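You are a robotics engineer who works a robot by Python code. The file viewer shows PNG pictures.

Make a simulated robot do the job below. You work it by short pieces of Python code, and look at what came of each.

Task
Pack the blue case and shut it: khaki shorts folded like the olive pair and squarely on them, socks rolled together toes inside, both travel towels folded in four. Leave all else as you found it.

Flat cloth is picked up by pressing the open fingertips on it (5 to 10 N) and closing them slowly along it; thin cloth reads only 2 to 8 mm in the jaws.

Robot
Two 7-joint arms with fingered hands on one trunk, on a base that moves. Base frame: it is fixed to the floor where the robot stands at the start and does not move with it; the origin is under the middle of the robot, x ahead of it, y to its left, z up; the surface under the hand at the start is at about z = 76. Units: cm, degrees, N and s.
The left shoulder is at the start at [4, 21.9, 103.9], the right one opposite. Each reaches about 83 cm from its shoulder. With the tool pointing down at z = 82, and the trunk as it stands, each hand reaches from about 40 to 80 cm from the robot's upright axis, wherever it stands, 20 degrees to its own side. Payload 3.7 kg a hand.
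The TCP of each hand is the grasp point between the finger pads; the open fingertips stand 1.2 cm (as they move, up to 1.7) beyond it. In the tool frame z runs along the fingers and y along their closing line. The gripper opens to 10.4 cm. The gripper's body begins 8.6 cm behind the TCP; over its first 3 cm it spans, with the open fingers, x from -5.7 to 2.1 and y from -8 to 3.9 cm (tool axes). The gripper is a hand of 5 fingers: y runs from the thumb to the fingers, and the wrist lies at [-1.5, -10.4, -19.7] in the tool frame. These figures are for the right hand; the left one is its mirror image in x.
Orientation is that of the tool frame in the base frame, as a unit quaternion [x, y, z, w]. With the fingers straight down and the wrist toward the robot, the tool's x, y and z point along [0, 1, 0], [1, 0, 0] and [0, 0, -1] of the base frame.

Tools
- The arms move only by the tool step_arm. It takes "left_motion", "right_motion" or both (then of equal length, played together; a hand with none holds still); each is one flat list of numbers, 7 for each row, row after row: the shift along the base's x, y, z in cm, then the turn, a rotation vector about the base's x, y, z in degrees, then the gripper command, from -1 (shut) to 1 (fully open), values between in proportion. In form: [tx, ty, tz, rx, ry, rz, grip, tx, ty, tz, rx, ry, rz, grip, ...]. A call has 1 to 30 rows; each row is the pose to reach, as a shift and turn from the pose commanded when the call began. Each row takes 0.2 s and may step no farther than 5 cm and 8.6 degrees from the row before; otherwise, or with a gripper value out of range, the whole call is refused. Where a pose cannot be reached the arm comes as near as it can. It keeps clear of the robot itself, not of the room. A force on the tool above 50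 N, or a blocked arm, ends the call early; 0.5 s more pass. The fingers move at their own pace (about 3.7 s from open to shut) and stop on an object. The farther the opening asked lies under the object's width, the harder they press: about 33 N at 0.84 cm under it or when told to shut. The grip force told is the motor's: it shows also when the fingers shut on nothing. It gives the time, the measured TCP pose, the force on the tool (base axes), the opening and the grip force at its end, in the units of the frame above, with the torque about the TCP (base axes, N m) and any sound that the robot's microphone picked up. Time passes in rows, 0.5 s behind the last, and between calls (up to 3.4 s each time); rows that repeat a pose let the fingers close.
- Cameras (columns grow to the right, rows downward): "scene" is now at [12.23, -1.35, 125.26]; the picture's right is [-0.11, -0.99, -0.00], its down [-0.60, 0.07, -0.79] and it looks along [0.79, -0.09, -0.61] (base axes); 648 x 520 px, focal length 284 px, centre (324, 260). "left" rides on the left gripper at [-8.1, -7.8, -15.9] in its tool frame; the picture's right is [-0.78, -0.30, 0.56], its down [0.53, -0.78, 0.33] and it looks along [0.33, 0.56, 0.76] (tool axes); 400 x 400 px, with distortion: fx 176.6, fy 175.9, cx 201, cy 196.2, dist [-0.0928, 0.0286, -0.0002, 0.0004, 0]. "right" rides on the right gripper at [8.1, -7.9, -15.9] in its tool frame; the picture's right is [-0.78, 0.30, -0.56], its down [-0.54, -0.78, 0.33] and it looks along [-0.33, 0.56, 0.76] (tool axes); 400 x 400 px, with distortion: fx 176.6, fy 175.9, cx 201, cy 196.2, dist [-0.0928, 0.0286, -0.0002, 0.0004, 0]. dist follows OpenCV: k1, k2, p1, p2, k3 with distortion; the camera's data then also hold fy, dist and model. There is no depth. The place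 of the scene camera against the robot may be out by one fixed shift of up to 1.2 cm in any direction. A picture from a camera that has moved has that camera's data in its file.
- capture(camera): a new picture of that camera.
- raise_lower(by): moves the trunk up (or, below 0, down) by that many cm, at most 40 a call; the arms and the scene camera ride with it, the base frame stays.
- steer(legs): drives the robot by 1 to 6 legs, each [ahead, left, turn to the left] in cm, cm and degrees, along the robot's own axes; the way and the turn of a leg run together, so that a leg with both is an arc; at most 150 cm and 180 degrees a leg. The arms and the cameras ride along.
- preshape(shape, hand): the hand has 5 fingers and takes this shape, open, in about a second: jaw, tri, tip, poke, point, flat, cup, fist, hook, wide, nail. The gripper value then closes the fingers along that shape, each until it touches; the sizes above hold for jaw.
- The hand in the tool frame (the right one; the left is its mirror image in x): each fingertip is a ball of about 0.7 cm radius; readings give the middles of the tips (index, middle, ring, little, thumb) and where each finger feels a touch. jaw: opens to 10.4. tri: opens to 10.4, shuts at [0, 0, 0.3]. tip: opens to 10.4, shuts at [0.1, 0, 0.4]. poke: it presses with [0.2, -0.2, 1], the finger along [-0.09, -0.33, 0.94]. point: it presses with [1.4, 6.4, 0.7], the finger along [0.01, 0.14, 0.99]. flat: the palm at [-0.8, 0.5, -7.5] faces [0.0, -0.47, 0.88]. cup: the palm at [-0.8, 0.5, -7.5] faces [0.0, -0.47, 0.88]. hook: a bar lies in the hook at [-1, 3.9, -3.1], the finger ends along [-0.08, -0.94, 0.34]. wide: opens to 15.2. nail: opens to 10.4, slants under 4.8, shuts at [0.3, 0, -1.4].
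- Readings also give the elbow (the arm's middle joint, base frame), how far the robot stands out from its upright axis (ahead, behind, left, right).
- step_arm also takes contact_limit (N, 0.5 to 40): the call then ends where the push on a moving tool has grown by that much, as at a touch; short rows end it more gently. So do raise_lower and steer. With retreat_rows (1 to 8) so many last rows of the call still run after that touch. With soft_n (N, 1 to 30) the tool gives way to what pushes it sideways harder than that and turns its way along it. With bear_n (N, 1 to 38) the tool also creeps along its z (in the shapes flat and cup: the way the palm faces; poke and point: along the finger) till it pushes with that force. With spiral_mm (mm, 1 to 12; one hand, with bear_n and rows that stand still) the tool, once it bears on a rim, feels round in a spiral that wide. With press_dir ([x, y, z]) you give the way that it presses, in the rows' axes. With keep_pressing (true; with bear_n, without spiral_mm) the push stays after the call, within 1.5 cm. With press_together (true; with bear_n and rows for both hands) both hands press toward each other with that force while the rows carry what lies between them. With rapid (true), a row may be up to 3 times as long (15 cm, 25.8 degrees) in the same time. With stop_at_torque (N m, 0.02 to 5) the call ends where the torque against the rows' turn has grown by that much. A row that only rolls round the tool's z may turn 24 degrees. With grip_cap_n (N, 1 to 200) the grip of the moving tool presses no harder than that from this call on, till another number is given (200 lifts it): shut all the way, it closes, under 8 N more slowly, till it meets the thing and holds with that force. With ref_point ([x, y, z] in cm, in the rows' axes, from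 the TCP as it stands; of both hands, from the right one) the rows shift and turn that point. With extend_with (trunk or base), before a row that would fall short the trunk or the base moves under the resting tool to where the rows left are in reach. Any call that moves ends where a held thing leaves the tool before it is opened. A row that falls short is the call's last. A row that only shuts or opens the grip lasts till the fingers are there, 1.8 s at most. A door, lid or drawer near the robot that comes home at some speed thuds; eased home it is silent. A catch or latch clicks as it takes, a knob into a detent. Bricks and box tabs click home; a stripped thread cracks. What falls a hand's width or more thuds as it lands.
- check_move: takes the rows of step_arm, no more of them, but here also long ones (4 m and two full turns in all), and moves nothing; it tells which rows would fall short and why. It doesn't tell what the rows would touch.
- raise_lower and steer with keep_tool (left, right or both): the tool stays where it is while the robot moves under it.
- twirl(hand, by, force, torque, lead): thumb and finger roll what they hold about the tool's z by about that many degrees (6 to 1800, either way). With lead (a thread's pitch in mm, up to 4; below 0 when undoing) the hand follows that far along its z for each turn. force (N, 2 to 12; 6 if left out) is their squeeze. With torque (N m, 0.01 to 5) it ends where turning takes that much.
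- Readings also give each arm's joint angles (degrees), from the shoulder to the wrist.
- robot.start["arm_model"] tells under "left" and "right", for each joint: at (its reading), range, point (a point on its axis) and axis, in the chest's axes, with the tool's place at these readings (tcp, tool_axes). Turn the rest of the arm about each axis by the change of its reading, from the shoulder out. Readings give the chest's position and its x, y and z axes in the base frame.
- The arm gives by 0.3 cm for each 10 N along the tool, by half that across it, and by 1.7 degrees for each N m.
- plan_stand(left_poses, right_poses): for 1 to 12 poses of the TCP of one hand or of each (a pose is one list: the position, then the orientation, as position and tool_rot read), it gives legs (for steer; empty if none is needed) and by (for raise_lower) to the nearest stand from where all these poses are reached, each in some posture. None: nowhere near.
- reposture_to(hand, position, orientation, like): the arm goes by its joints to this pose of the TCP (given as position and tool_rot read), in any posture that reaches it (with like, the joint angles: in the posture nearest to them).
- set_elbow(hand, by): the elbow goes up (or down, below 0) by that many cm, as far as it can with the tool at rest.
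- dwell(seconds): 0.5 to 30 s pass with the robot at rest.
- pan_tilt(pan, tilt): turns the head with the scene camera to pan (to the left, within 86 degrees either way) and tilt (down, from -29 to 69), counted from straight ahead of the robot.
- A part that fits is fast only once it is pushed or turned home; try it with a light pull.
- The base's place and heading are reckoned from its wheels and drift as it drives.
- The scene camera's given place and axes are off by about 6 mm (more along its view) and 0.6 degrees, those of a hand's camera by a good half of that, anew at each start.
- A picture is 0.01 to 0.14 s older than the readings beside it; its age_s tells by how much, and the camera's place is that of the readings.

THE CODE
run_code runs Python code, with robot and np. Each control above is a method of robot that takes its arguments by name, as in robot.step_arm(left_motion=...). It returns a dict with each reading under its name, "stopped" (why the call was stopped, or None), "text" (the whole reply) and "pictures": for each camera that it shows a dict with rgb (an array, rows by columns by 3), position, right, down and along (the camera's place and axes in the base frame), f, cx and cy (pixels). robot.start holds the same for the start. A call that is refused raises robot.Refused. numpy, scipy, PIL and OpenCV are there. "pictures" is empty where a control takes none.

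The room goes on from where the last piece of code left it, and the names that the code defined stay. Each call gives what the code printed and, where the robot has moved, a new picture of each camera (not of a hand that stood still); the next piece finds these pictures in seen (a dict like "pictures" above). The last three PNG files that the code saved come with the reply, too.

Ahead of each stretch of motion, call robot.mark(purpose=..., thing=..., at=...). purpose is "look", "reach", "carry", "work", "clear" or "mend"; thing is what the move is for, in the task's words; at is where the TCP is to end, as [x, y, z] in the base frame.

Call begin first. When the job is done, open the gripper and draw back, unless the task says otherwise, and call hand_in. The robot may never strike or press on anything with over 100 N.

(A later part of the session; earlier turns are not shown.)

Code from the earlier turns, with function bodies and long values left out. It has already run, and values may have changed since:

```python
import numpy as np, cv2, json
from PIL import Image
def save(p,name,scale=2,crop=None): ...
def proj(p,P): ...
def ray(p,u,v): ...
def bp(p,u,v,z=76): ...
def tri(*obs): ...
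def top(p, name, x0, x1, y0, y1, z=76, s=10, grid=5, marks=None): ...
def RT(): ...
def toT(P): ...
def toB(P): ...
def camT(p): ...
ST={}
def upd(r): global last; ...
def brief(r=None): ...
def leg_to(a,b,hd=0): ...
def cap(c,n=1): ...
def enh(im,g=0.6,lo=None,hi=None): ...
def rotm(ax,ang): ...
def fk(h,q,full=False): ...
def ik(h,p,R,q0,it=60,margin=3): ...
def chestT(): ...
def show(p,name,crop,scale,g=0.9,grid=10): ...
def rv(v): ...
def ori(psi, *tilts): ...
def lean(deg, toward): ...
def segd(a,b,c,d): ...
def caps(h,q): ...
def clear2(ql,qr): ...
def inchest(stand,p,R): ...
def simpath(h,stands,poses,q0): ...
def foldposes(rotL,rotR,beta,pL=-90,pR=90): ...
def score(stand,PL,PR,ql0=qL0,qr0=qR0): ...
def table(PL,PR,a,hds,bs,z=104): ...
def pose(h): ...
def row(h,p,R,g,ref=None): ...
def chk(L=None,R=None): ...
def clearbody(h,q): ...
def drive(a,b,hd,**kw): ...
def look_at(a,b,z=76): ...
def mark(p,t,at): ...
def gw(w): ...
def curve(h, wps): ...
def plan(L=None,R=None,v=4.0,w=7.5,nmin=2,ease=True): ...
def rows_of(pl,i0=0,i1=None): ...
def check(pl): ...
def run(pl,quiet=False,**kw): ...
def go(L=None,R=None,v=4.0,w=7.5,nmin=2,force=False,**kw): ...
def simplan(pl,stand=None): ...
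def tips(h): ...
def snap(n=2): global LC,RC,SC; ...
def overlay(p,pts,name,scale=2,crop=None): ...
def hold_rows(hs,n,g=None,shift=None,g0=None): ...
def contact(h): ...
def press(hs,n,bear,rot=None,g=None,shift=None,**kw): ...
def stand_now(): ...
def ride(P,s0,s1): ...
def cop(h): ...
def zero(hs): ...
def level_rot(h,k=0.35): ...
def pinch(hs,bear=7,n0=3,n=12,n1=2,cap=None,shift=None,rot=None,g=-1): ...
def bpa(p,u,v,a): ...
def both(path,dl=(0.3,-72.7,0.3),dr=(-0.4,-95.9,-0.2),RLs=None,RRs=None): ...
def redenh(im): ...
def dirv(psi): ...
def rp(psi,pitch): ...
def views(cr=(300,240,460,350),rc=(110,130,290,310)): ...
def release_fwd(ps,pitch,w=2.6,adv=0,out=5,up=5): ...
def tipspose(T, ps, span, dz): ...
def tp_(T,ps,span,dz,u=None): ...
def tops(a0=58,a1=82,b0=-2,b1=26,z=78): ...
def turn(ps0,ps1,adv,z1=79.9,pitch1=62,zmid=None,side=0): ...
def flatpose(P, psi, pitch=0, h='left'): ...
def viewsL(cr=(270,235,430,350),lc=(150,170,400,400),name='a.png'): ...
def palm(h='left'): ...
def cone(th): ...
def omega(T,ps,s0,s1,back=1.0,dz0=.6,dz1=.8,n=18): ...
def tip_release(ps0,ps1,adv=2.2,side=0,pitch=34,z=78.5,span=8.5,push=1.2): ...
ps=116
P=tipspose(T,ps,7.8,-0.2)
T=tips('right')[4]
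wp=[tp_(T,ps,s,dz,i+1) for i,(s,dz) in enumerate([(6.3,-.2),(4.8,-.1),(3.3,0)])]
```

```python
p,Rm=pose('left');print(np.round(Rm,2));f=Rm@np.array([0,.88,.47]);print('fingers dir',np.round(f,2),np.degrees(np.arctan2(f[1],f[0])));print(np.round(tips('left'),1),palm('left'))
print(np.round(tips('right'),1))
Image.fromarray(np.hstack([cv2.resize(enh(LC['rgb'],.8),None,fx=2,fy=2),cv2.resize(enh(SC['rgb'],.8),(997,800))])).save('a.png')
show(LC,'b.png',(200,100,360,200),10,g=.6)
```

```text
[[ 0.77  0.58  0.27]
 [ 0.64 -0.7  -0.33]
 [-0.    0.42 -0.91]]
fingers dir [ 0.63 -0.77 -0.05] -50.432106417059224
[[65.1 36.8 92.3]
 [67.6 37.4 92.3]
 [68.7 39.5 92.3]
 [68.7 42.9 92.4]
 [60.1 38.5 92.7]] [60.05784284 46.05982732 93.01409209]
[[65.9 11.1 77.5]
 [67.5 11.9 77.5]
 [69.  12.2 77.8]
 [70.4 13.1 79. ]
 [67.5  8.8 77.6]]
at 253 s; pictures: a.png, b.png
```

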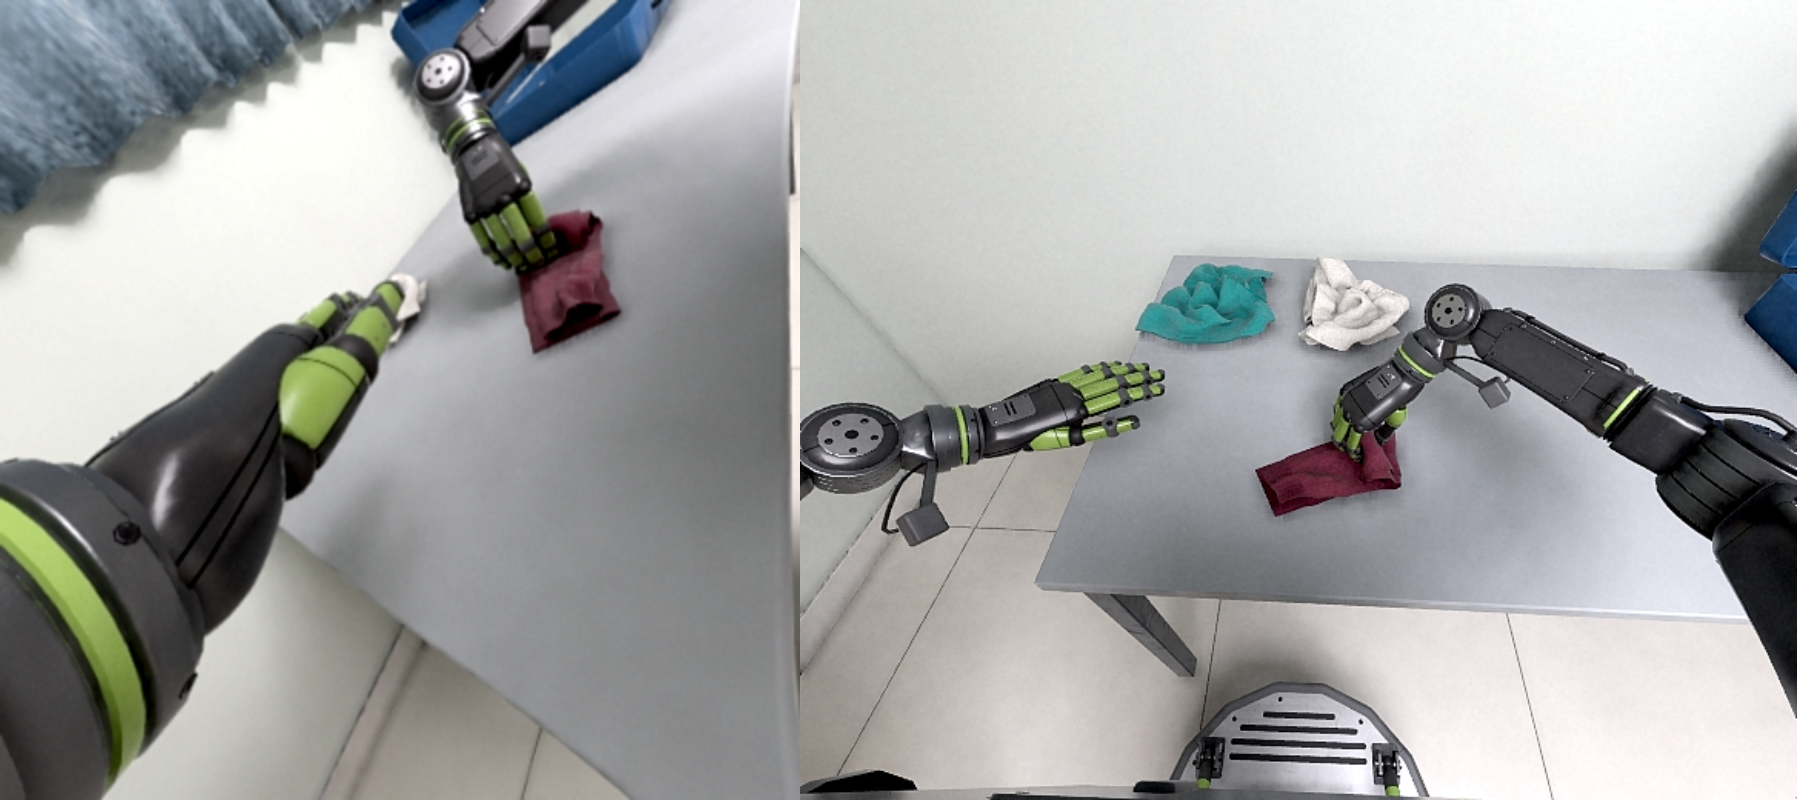

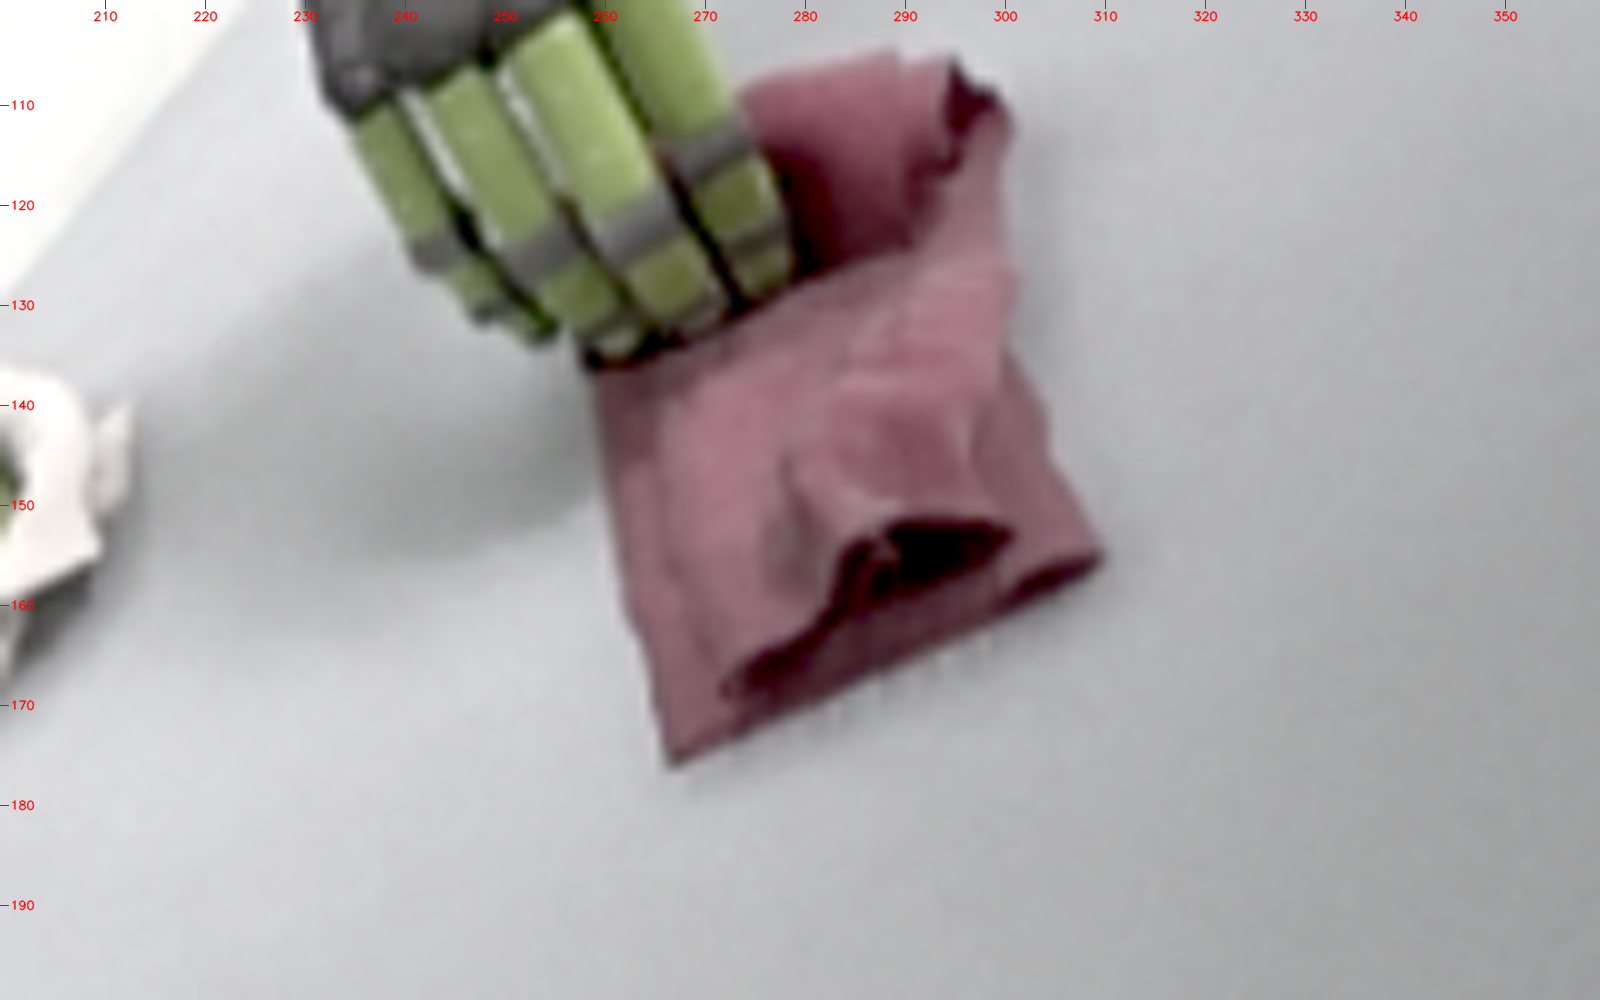

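```python
p,Rm=pose('right')
p1=p+dirv(296)*4.0+[0,0,.35]
mark('work','socks',p1)
go(R=[(p+[0,0,.35]+dirv(296)*.3,Rm,-1,1),(p+[0,0,.7]+dirv(296)*2.2,rp(113,2),-1,2),(p1,rp(110,6),-1,3)],v=.7,nmin=7,grip_cap_n=8)
snap(2);views();tops(54,82,-4,30);show(LC,'c.png',(230,80,340,190),8,g=.6)
```

```text
t=254.9 stop=None base(T)=[20.  18.8] hd=0.1 chest z=112.5
 left T=[61.16 43.44 86.03] w=9.61 gf=0.1 F=[-0.   0.1 -0.1] q=[35.0, 85.6, -59.3, 119.2, 129.1, -16.6, -60.8]
 right T=[68.85  6.38 78.21] w=1.56 gf=8.0 F=[-0.3  0.2  0. ] q=[63.6, 32.1, -71.1, 75.1, 97.5, -78.3, -74.3]
at 255 s; pictures: scene, right, a.png, b.png, c.png
```

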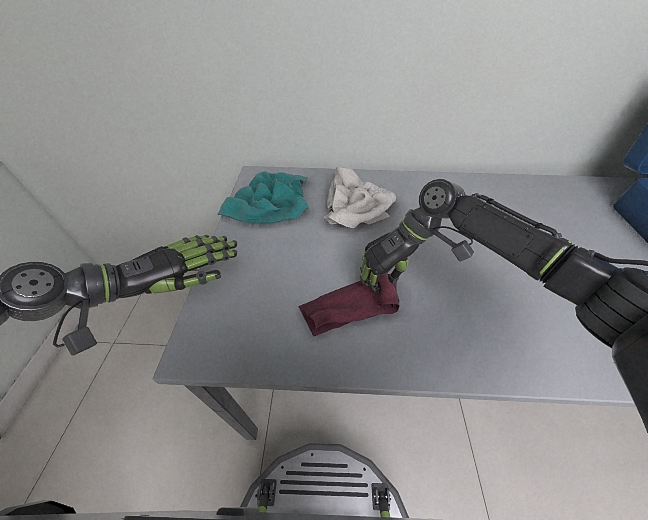

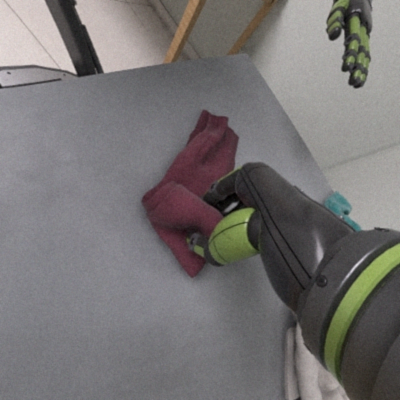

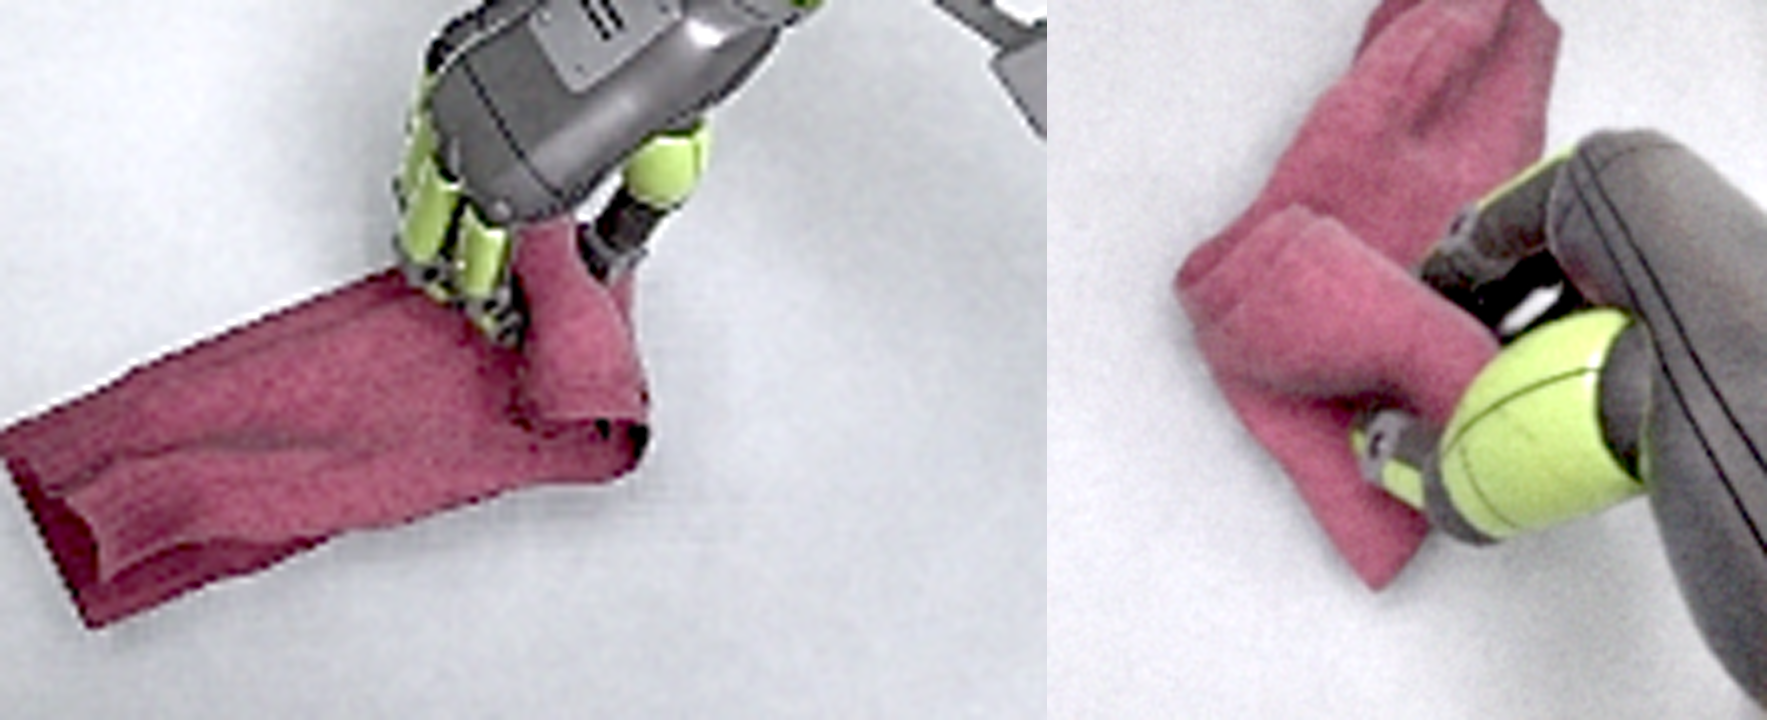

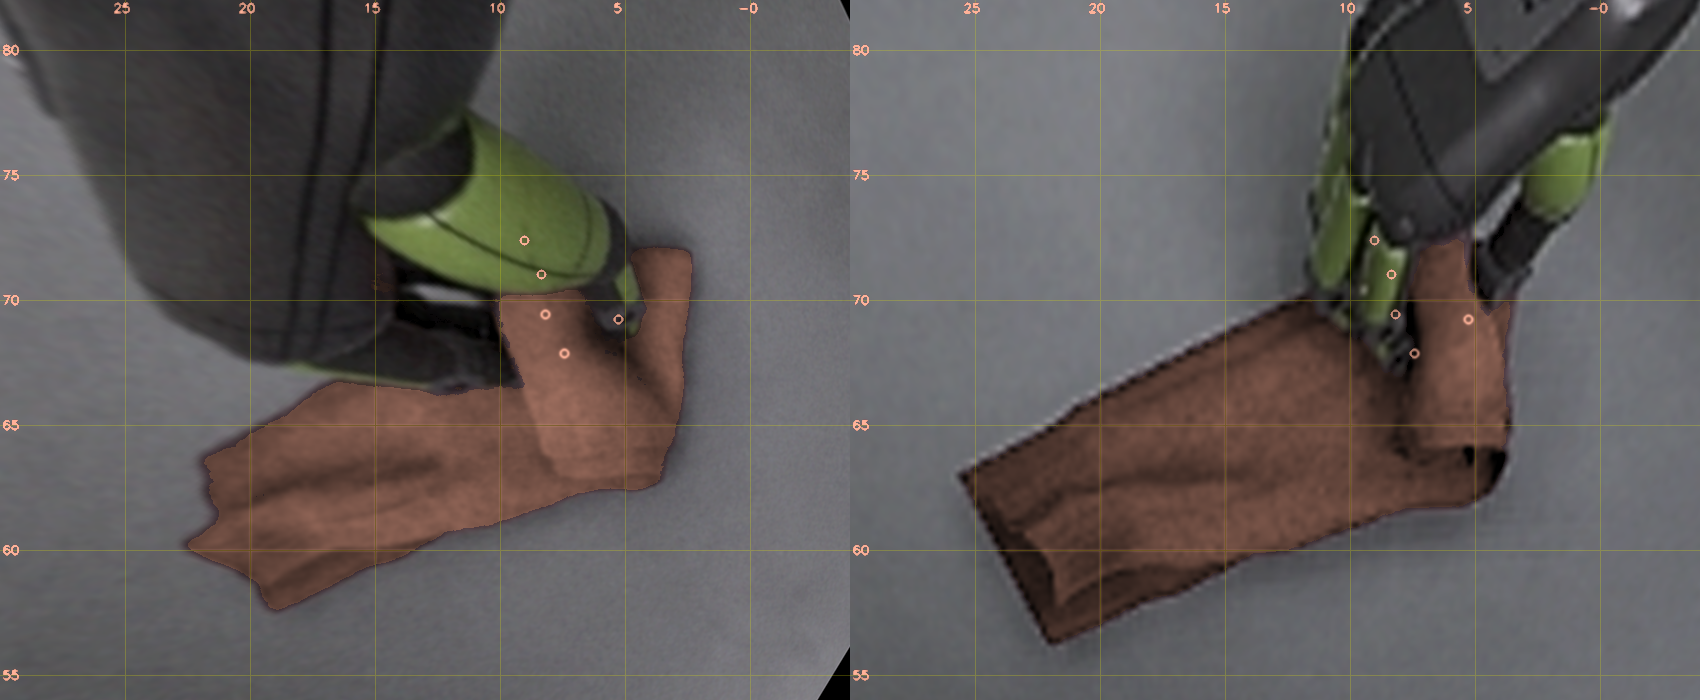

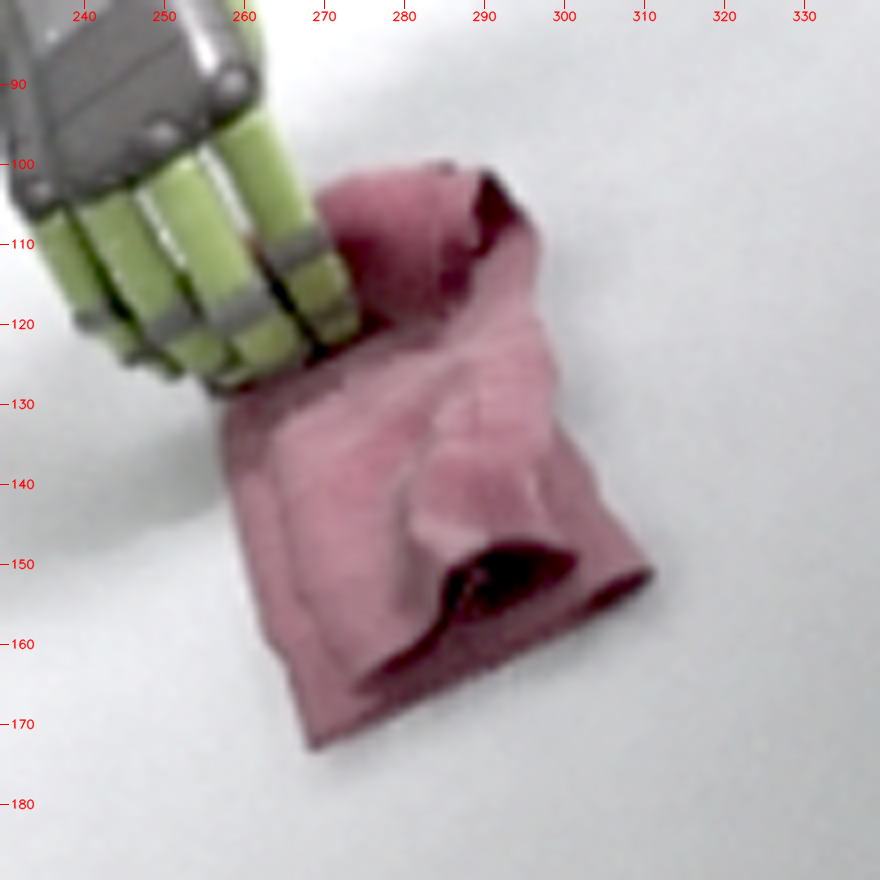

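```python
p,Rm=pose('right');d=dirv(110)
end=np.array([74,-14,87.])
mark('clear','socks',end)
go(R=[(p-[0,0,.25],Rm,gw(1.5),.8),(p-d*.5-[0,0,.2],Rm,gw(2.9),2.0),(p-d*.55+[0,0,1.5],rp(110,3),gw(3.9),3.0),(p-d*.7+[0,0,4.2],rp(110,0),gw(4.6),4.0),(p-d*6+[0,0,7.5],rp(108,0),gw(5.5),4.8),(end,rp(100,0),gw(7),5.8)],v=2.6,nmin=17)
snap(2);views();tops(54,82,-4,30);show(LC,'c.png',(230,80,340,190),8,g=.6)
```

```text
t=260.5 stop=None base(T)=[20.  18.8] hd=0.1 chest z=112.5
 left T=[61.16 43.41 86.02] w=9.61 gf=0.0 F=[0.1 0.1 0.1] q=[35.0, 85.6, -59.3, 119.1, 129.3, -16.6, -61.0]
 right T=[ 73.98 -13.97  86.95] w=7.03 gf=0.2 F=[-0.2 -0.1 -0.1] q=[72.8, 42.9, -63.1, 48.5, 107.8, -96.4, -94.7]
at 261 s; pictures: scene, right, a.png, b.png, c.png
```

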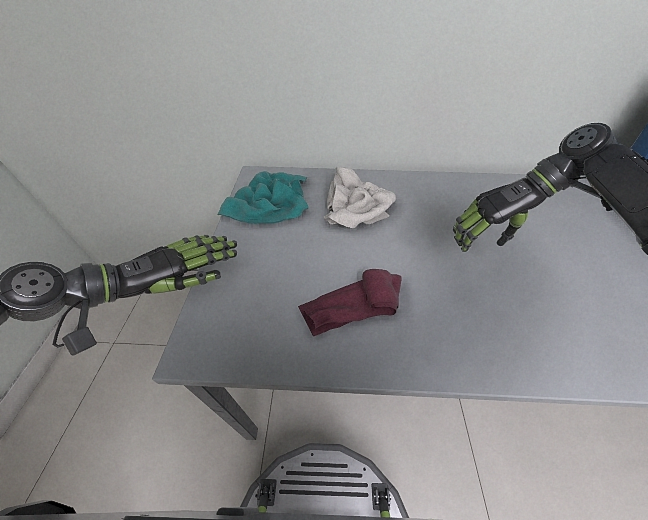

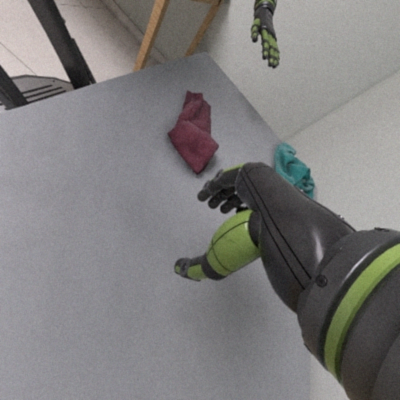

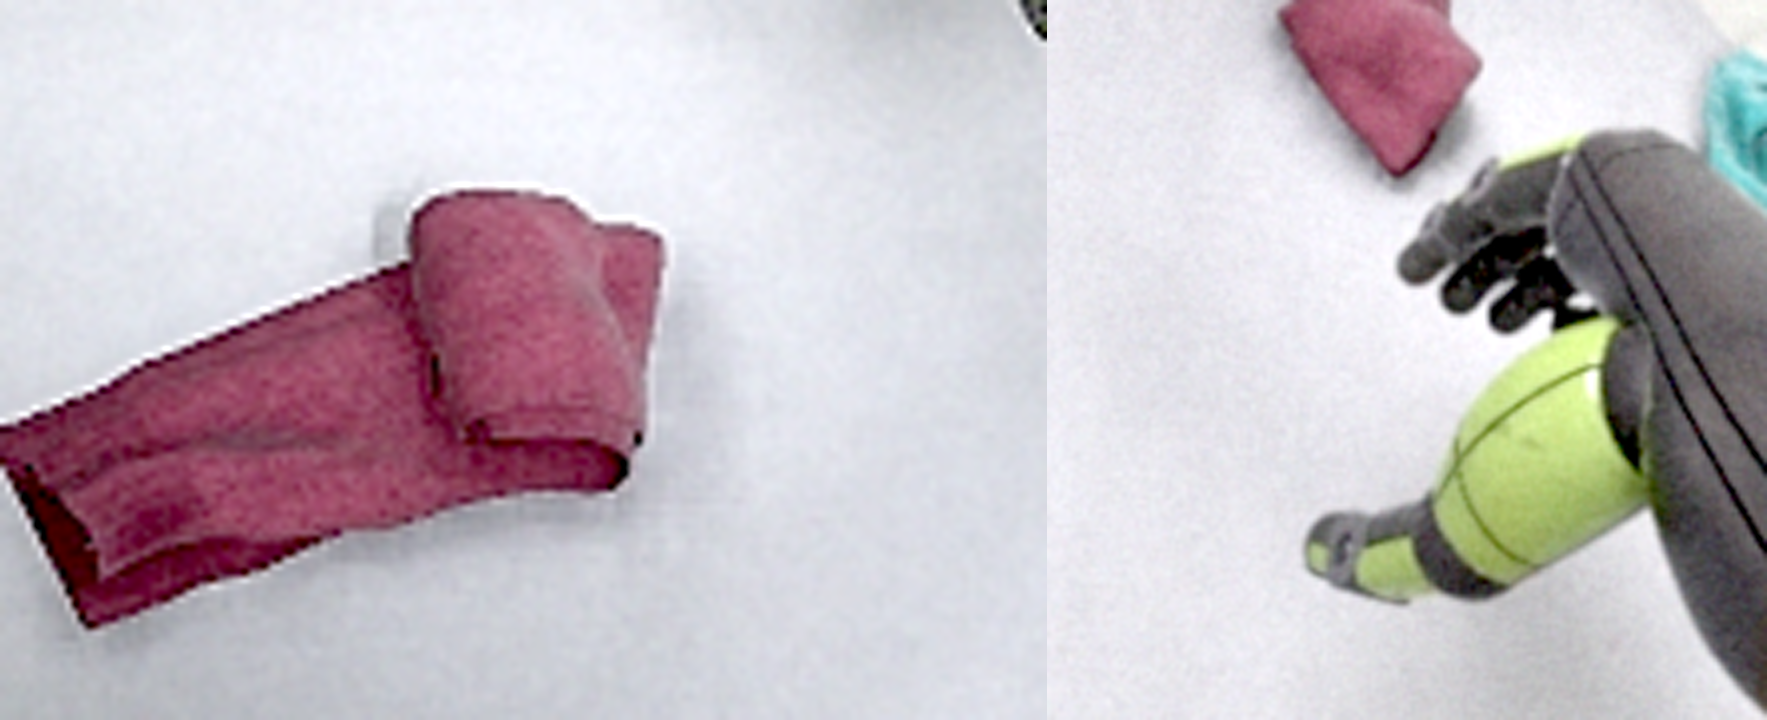

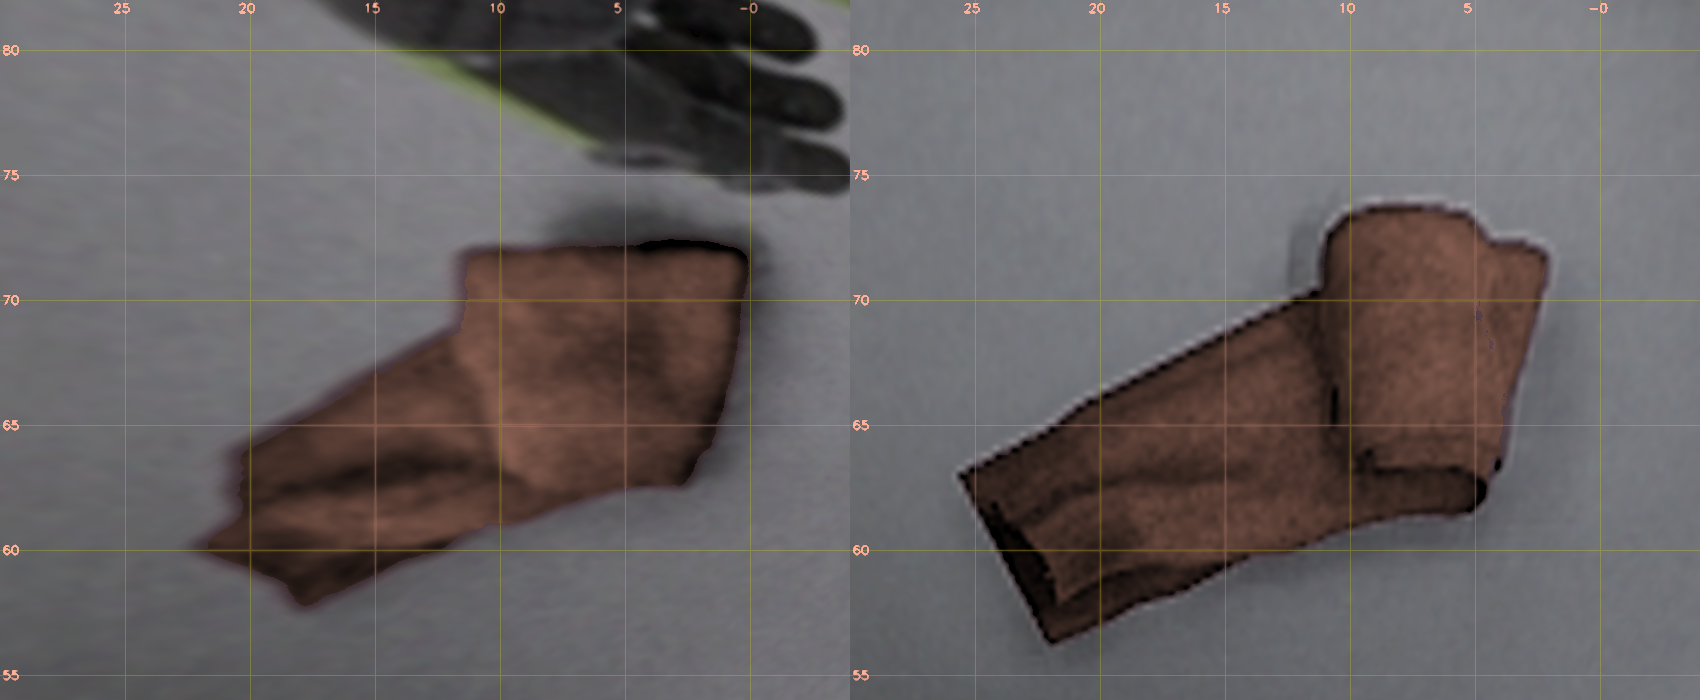

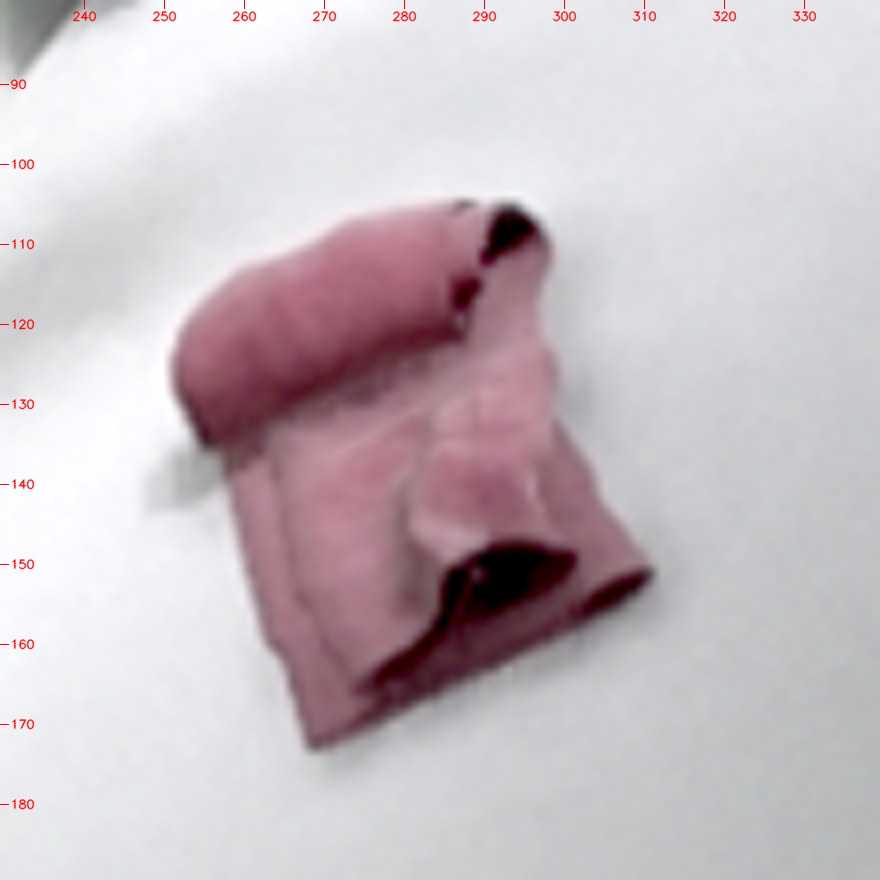

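```python
brief()
c0=np.array([67.6,6.6,0]);d=dirv(112)
P0=c0-d*1.2
wp=[flatpose(P0+d*22+[0,0,88.5],302,3)+(1,1),flatpose(P0+d*5+[0,0,85],296,3)+(1,2),flatpose(P0+[0,0,82.3],295,3)+(1,2.6),flatpose(P0+d*.3+[0,0,80.2],295,3)+(1,3.3)]
pl=plan(L=wp,v=3.5);print(check(pl))
print([np.round(x[0],1) for x in wp])
```

```text
t=260.5 stop=None base(T)=[20.  18.8] hd=0.1 chest z=112.5
 left T=[61.16 43.41 86.02] w=9.61 gf=0.0 F=[0.1 0.1 0.1] q=[35.0, 85.6, -59.3, 119.1, 129.3, -16.6, -61.0]
 right T=[ 73.98 -13.97  86.95] w=7.03 gf=0.2 F=[-0.2 -0.1 -0.1] q=[72.8, 42.9, -63.1, 48.5, 107.8, -96.4, -94.7]
(15, 'every row is in reach')
[array([60.6, 23.1, 81.5]), array([66.7,  7.3, 78. ]), array([68.5,  2.7, 75.3]), array([68.4,  3. , 73.2])]
at 261 s; pictures: scene
```

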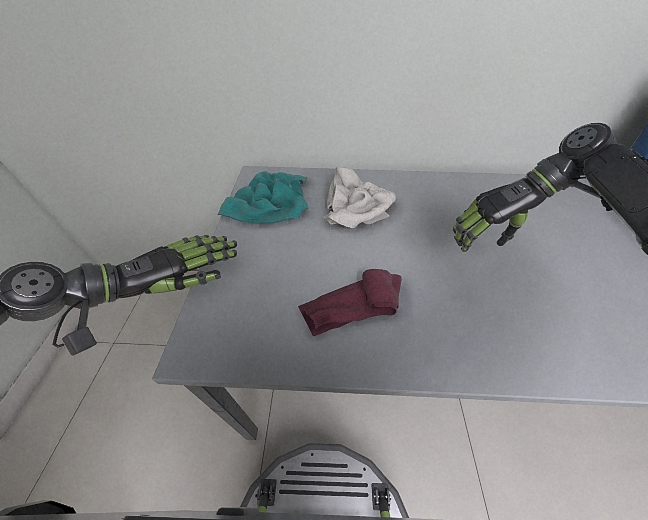

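```python
mark('reach','socks',wp[-1][0])
run(pl)
w2=[flatpose(P0+d*1.2+[0,0,79.5],295,3)+(1,1),flatpose(P0+d*5+[0,0,79.3],295,3)+(1,2.5),flatpose(P0+d*11+[0,0,79.3],295,3)+(1,5)]
mark('work','socks',w2[-1][0])
go(L=w2,v=.75,contact_limit=8)
print(palm('left'),[ (k,v) for k,v in last.items() if 'touch' in k])
snap(2);viewsL(lc=(150,100,400,330));show(RC,'b.png',(130,70,260,200),7,g=.6)
```

```text
t=264.7 stop=None base(T)=[20.  18.8] hd=0.1 chest z=112.5
 left T=[68.31  3.02 73.14] w=9.61 gf=0.1 F=[-0.  -0.2  0.3] q=[47.9, 11.4, -77.9, 76.6, 53.6, -20.4, -4.8]
 right T=[ 74.01 -14.11  86.85] w=7.03 gf=0.0 F=[-0.2  0.2 -0.2] q=[72.7, 43.1, -63.0, 48.9, 107.8, -96.3, -94.5]
t=269.5 stop=None base(T)=[20.  18.8] hd=0.1 chest z=112.5
 left T=[64.39 12.91 72.34] w=9.61 gf=0.0 F=[-0.  -0.5  0.4] q=[43.1, 29.6, -77.8, 94.0, 53.7, -18.4, -5.4]
 right T=[ 74.   -14.1   86.86] w=7.03 gf=0.0 F=[-0.2  0.2 -0.1] q=[72.7, 43.0, -63.0, 48.7, 107.8, -96.4, -94.6]
[63.95669566 15.73364161 79.33783439] []
at 273 s; pictures: scene, left, a.png, b.png
```

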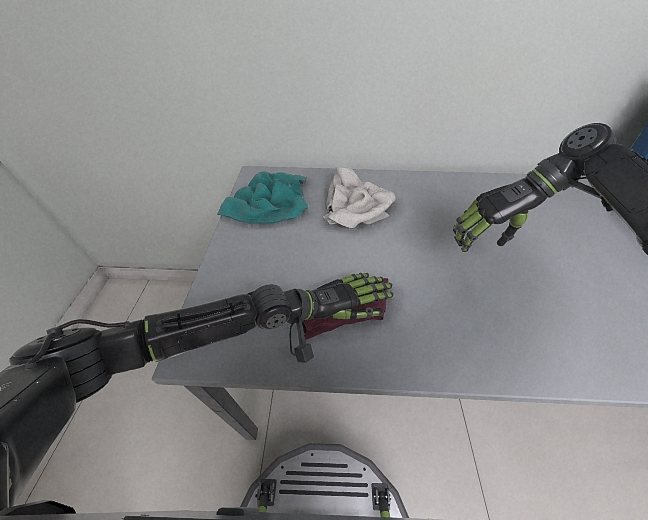

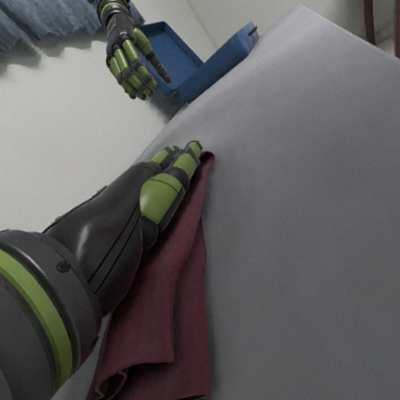

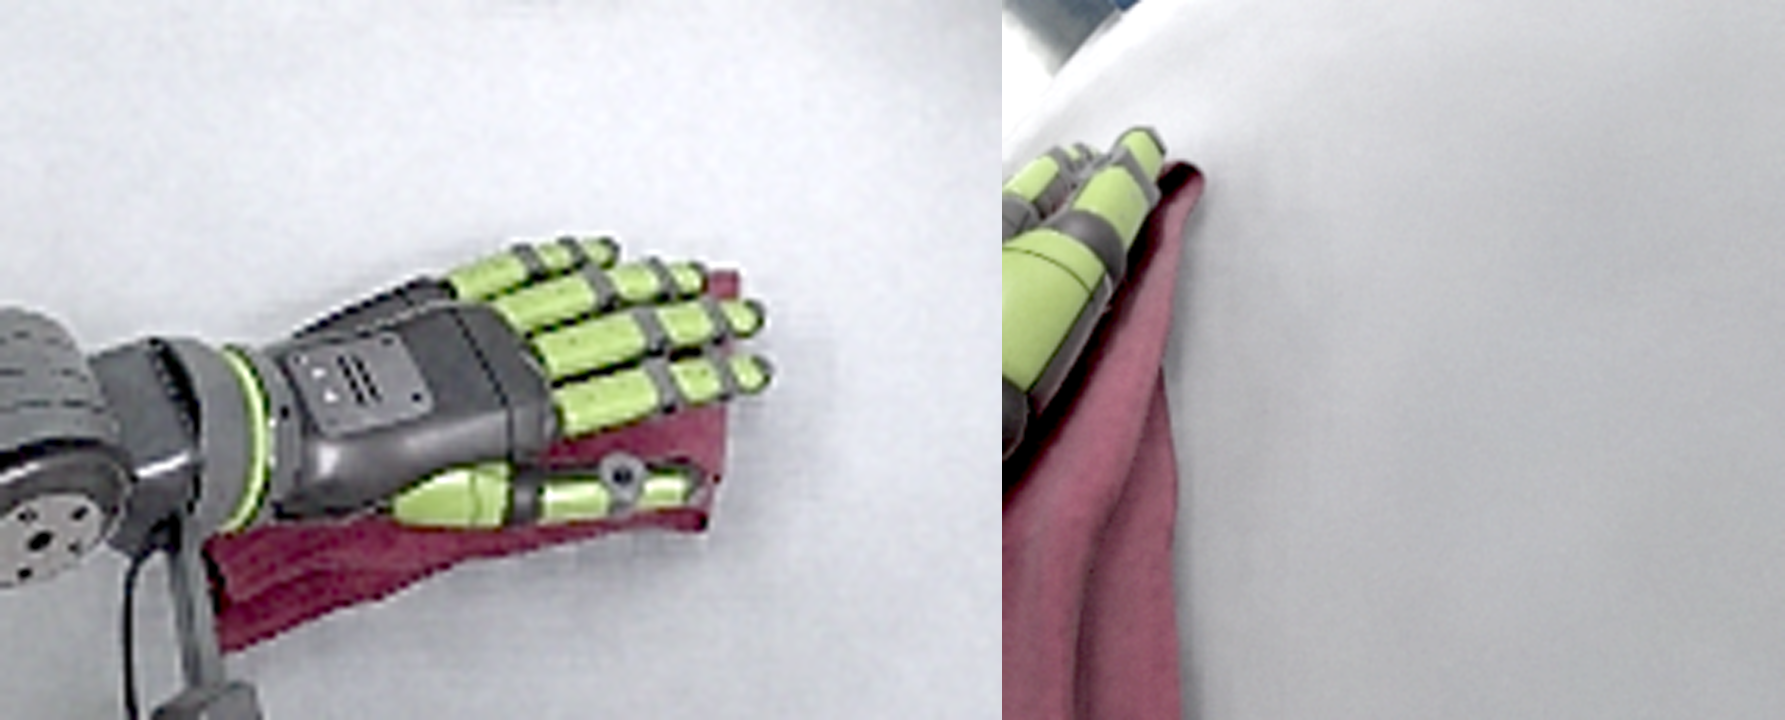

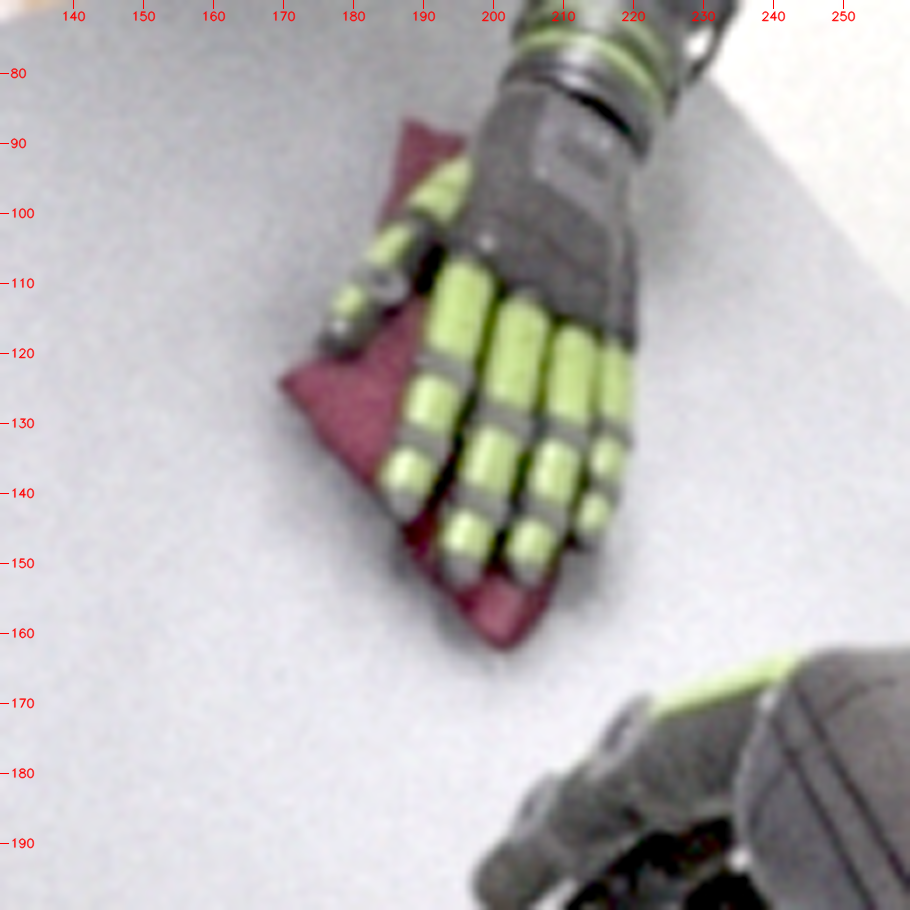

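```python
snap(4)
show(LC,'a.png',(110,130,240,290),6,g=.45)
Image.fromarray(np.hstack([redenh(top(LC,None,52,78,0,34,z=77,s=25,marks=tips('left'))),redenh(top(SC,None,52,78,0,34,z=77,s=25,marks=tips('left')))])).save('b.png')
Image.fromarray(cv2.resize(redenh(LC['rgb'][130:400,60:260]),None,fx=4,fy=4,interpolation=cv2.INTER_CUBIC)).save('c.png')
print(LC['position'])
```

```text
[51.14840387 21.97788164 83.37      ]
at 273 s; pictures: a.png, b.png, c.png
```

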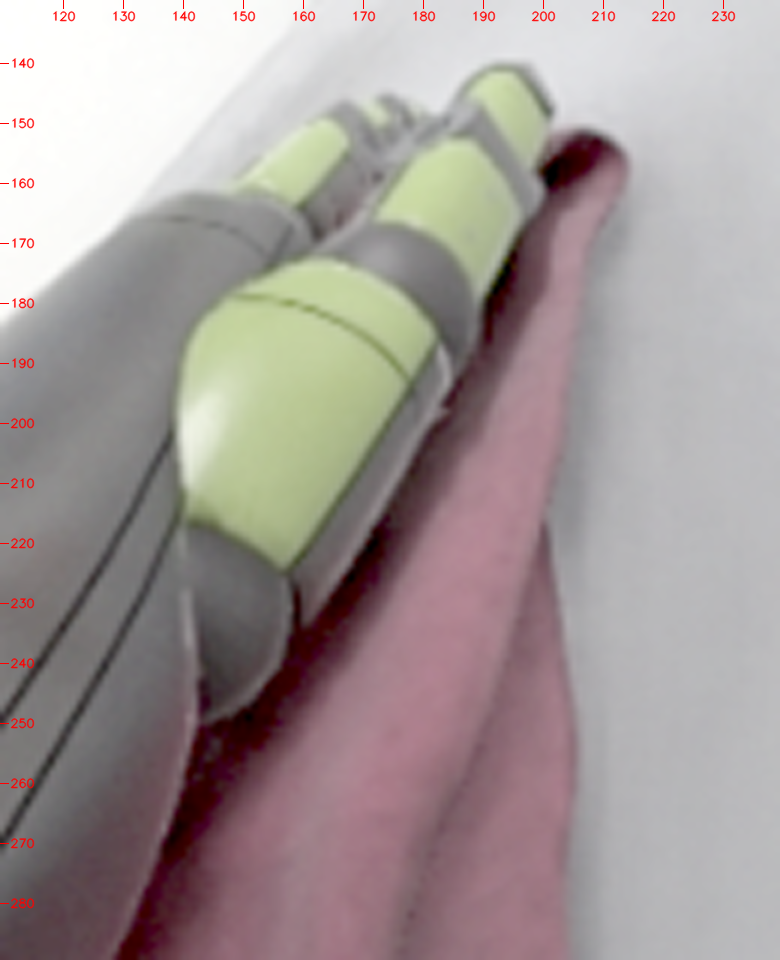

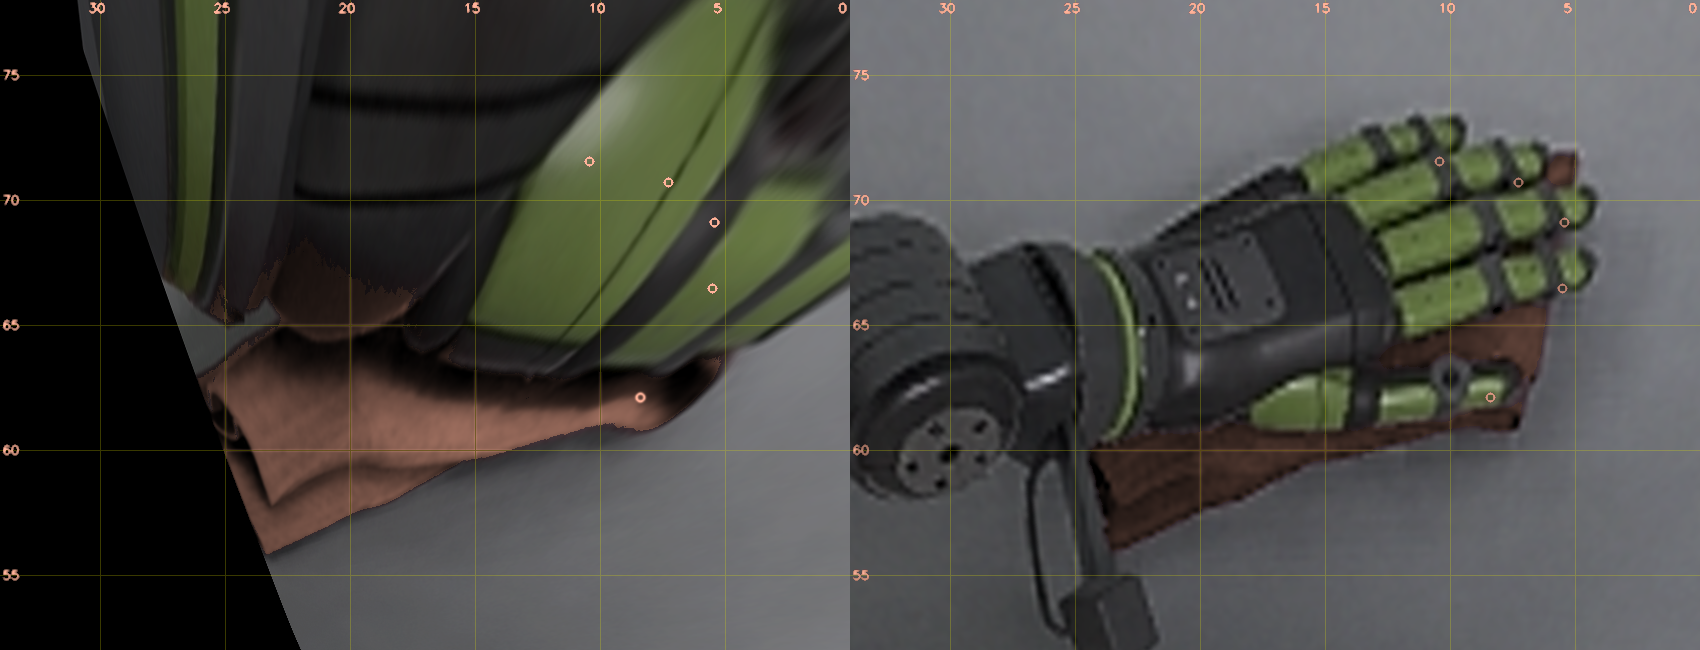

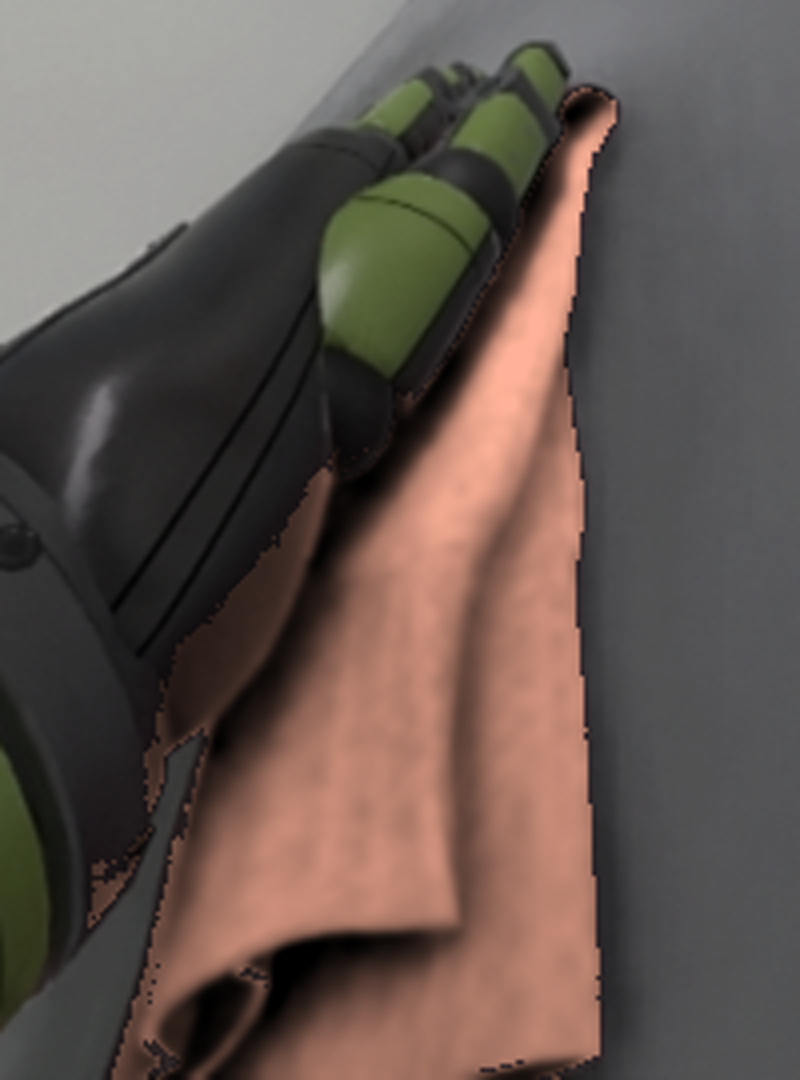

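```python
S0=SC
w2=[flatpose(P0+d*13+[0,0,79.15],295,3)+(1,1),flatpose(P0+d*16+[0,0,79.1],295,3.5)+(1,2.5)]
mark('work','socks',w2[-1][0])
go(L=w2,v=.7,contact_limit=8)
print(palm('left'),[ (k,v) for k,v in last.items() if 'touch' in k])
snap(3)
Image.fromarray(np.hstack([redenh(top(S0,None,52,78,0,34,z=77,s=25)),redenh(top(SC,None,52,78,0,34,z=77,s=25,marks=tips('left')))])).save('b.png')
Image.fromarray(np.hstack([show(LC,None,(110,120,240,290),5,g=.45),show(RC,None,(150,70,235,155+0),10,g=.6)])).save('a.png')
```

```text
t=275.3 stop=None base(T)=[20.  18.8] hd=0.1 chest z=112.5
 left T=[62.44 17.55 72.12] w=9.61 gf=0.1 F=[ 0.  -0.4  0.6] q=[41.6, 38.0, -78.4, 100.5, 54.5, -16.8, -6.3]
 right T=[ 74.   -14.09  86.86] w=7.03 gf=0.0 F=[-0.2  0.2 -0.3] q=[72.7, 43.0, -63.0, 48.6, 107.8, -96.4, -94.7]
[62.00284437 20.25434967 79.16495377] []
at 281 s; pictures: scene, left, b.png, a.png
```

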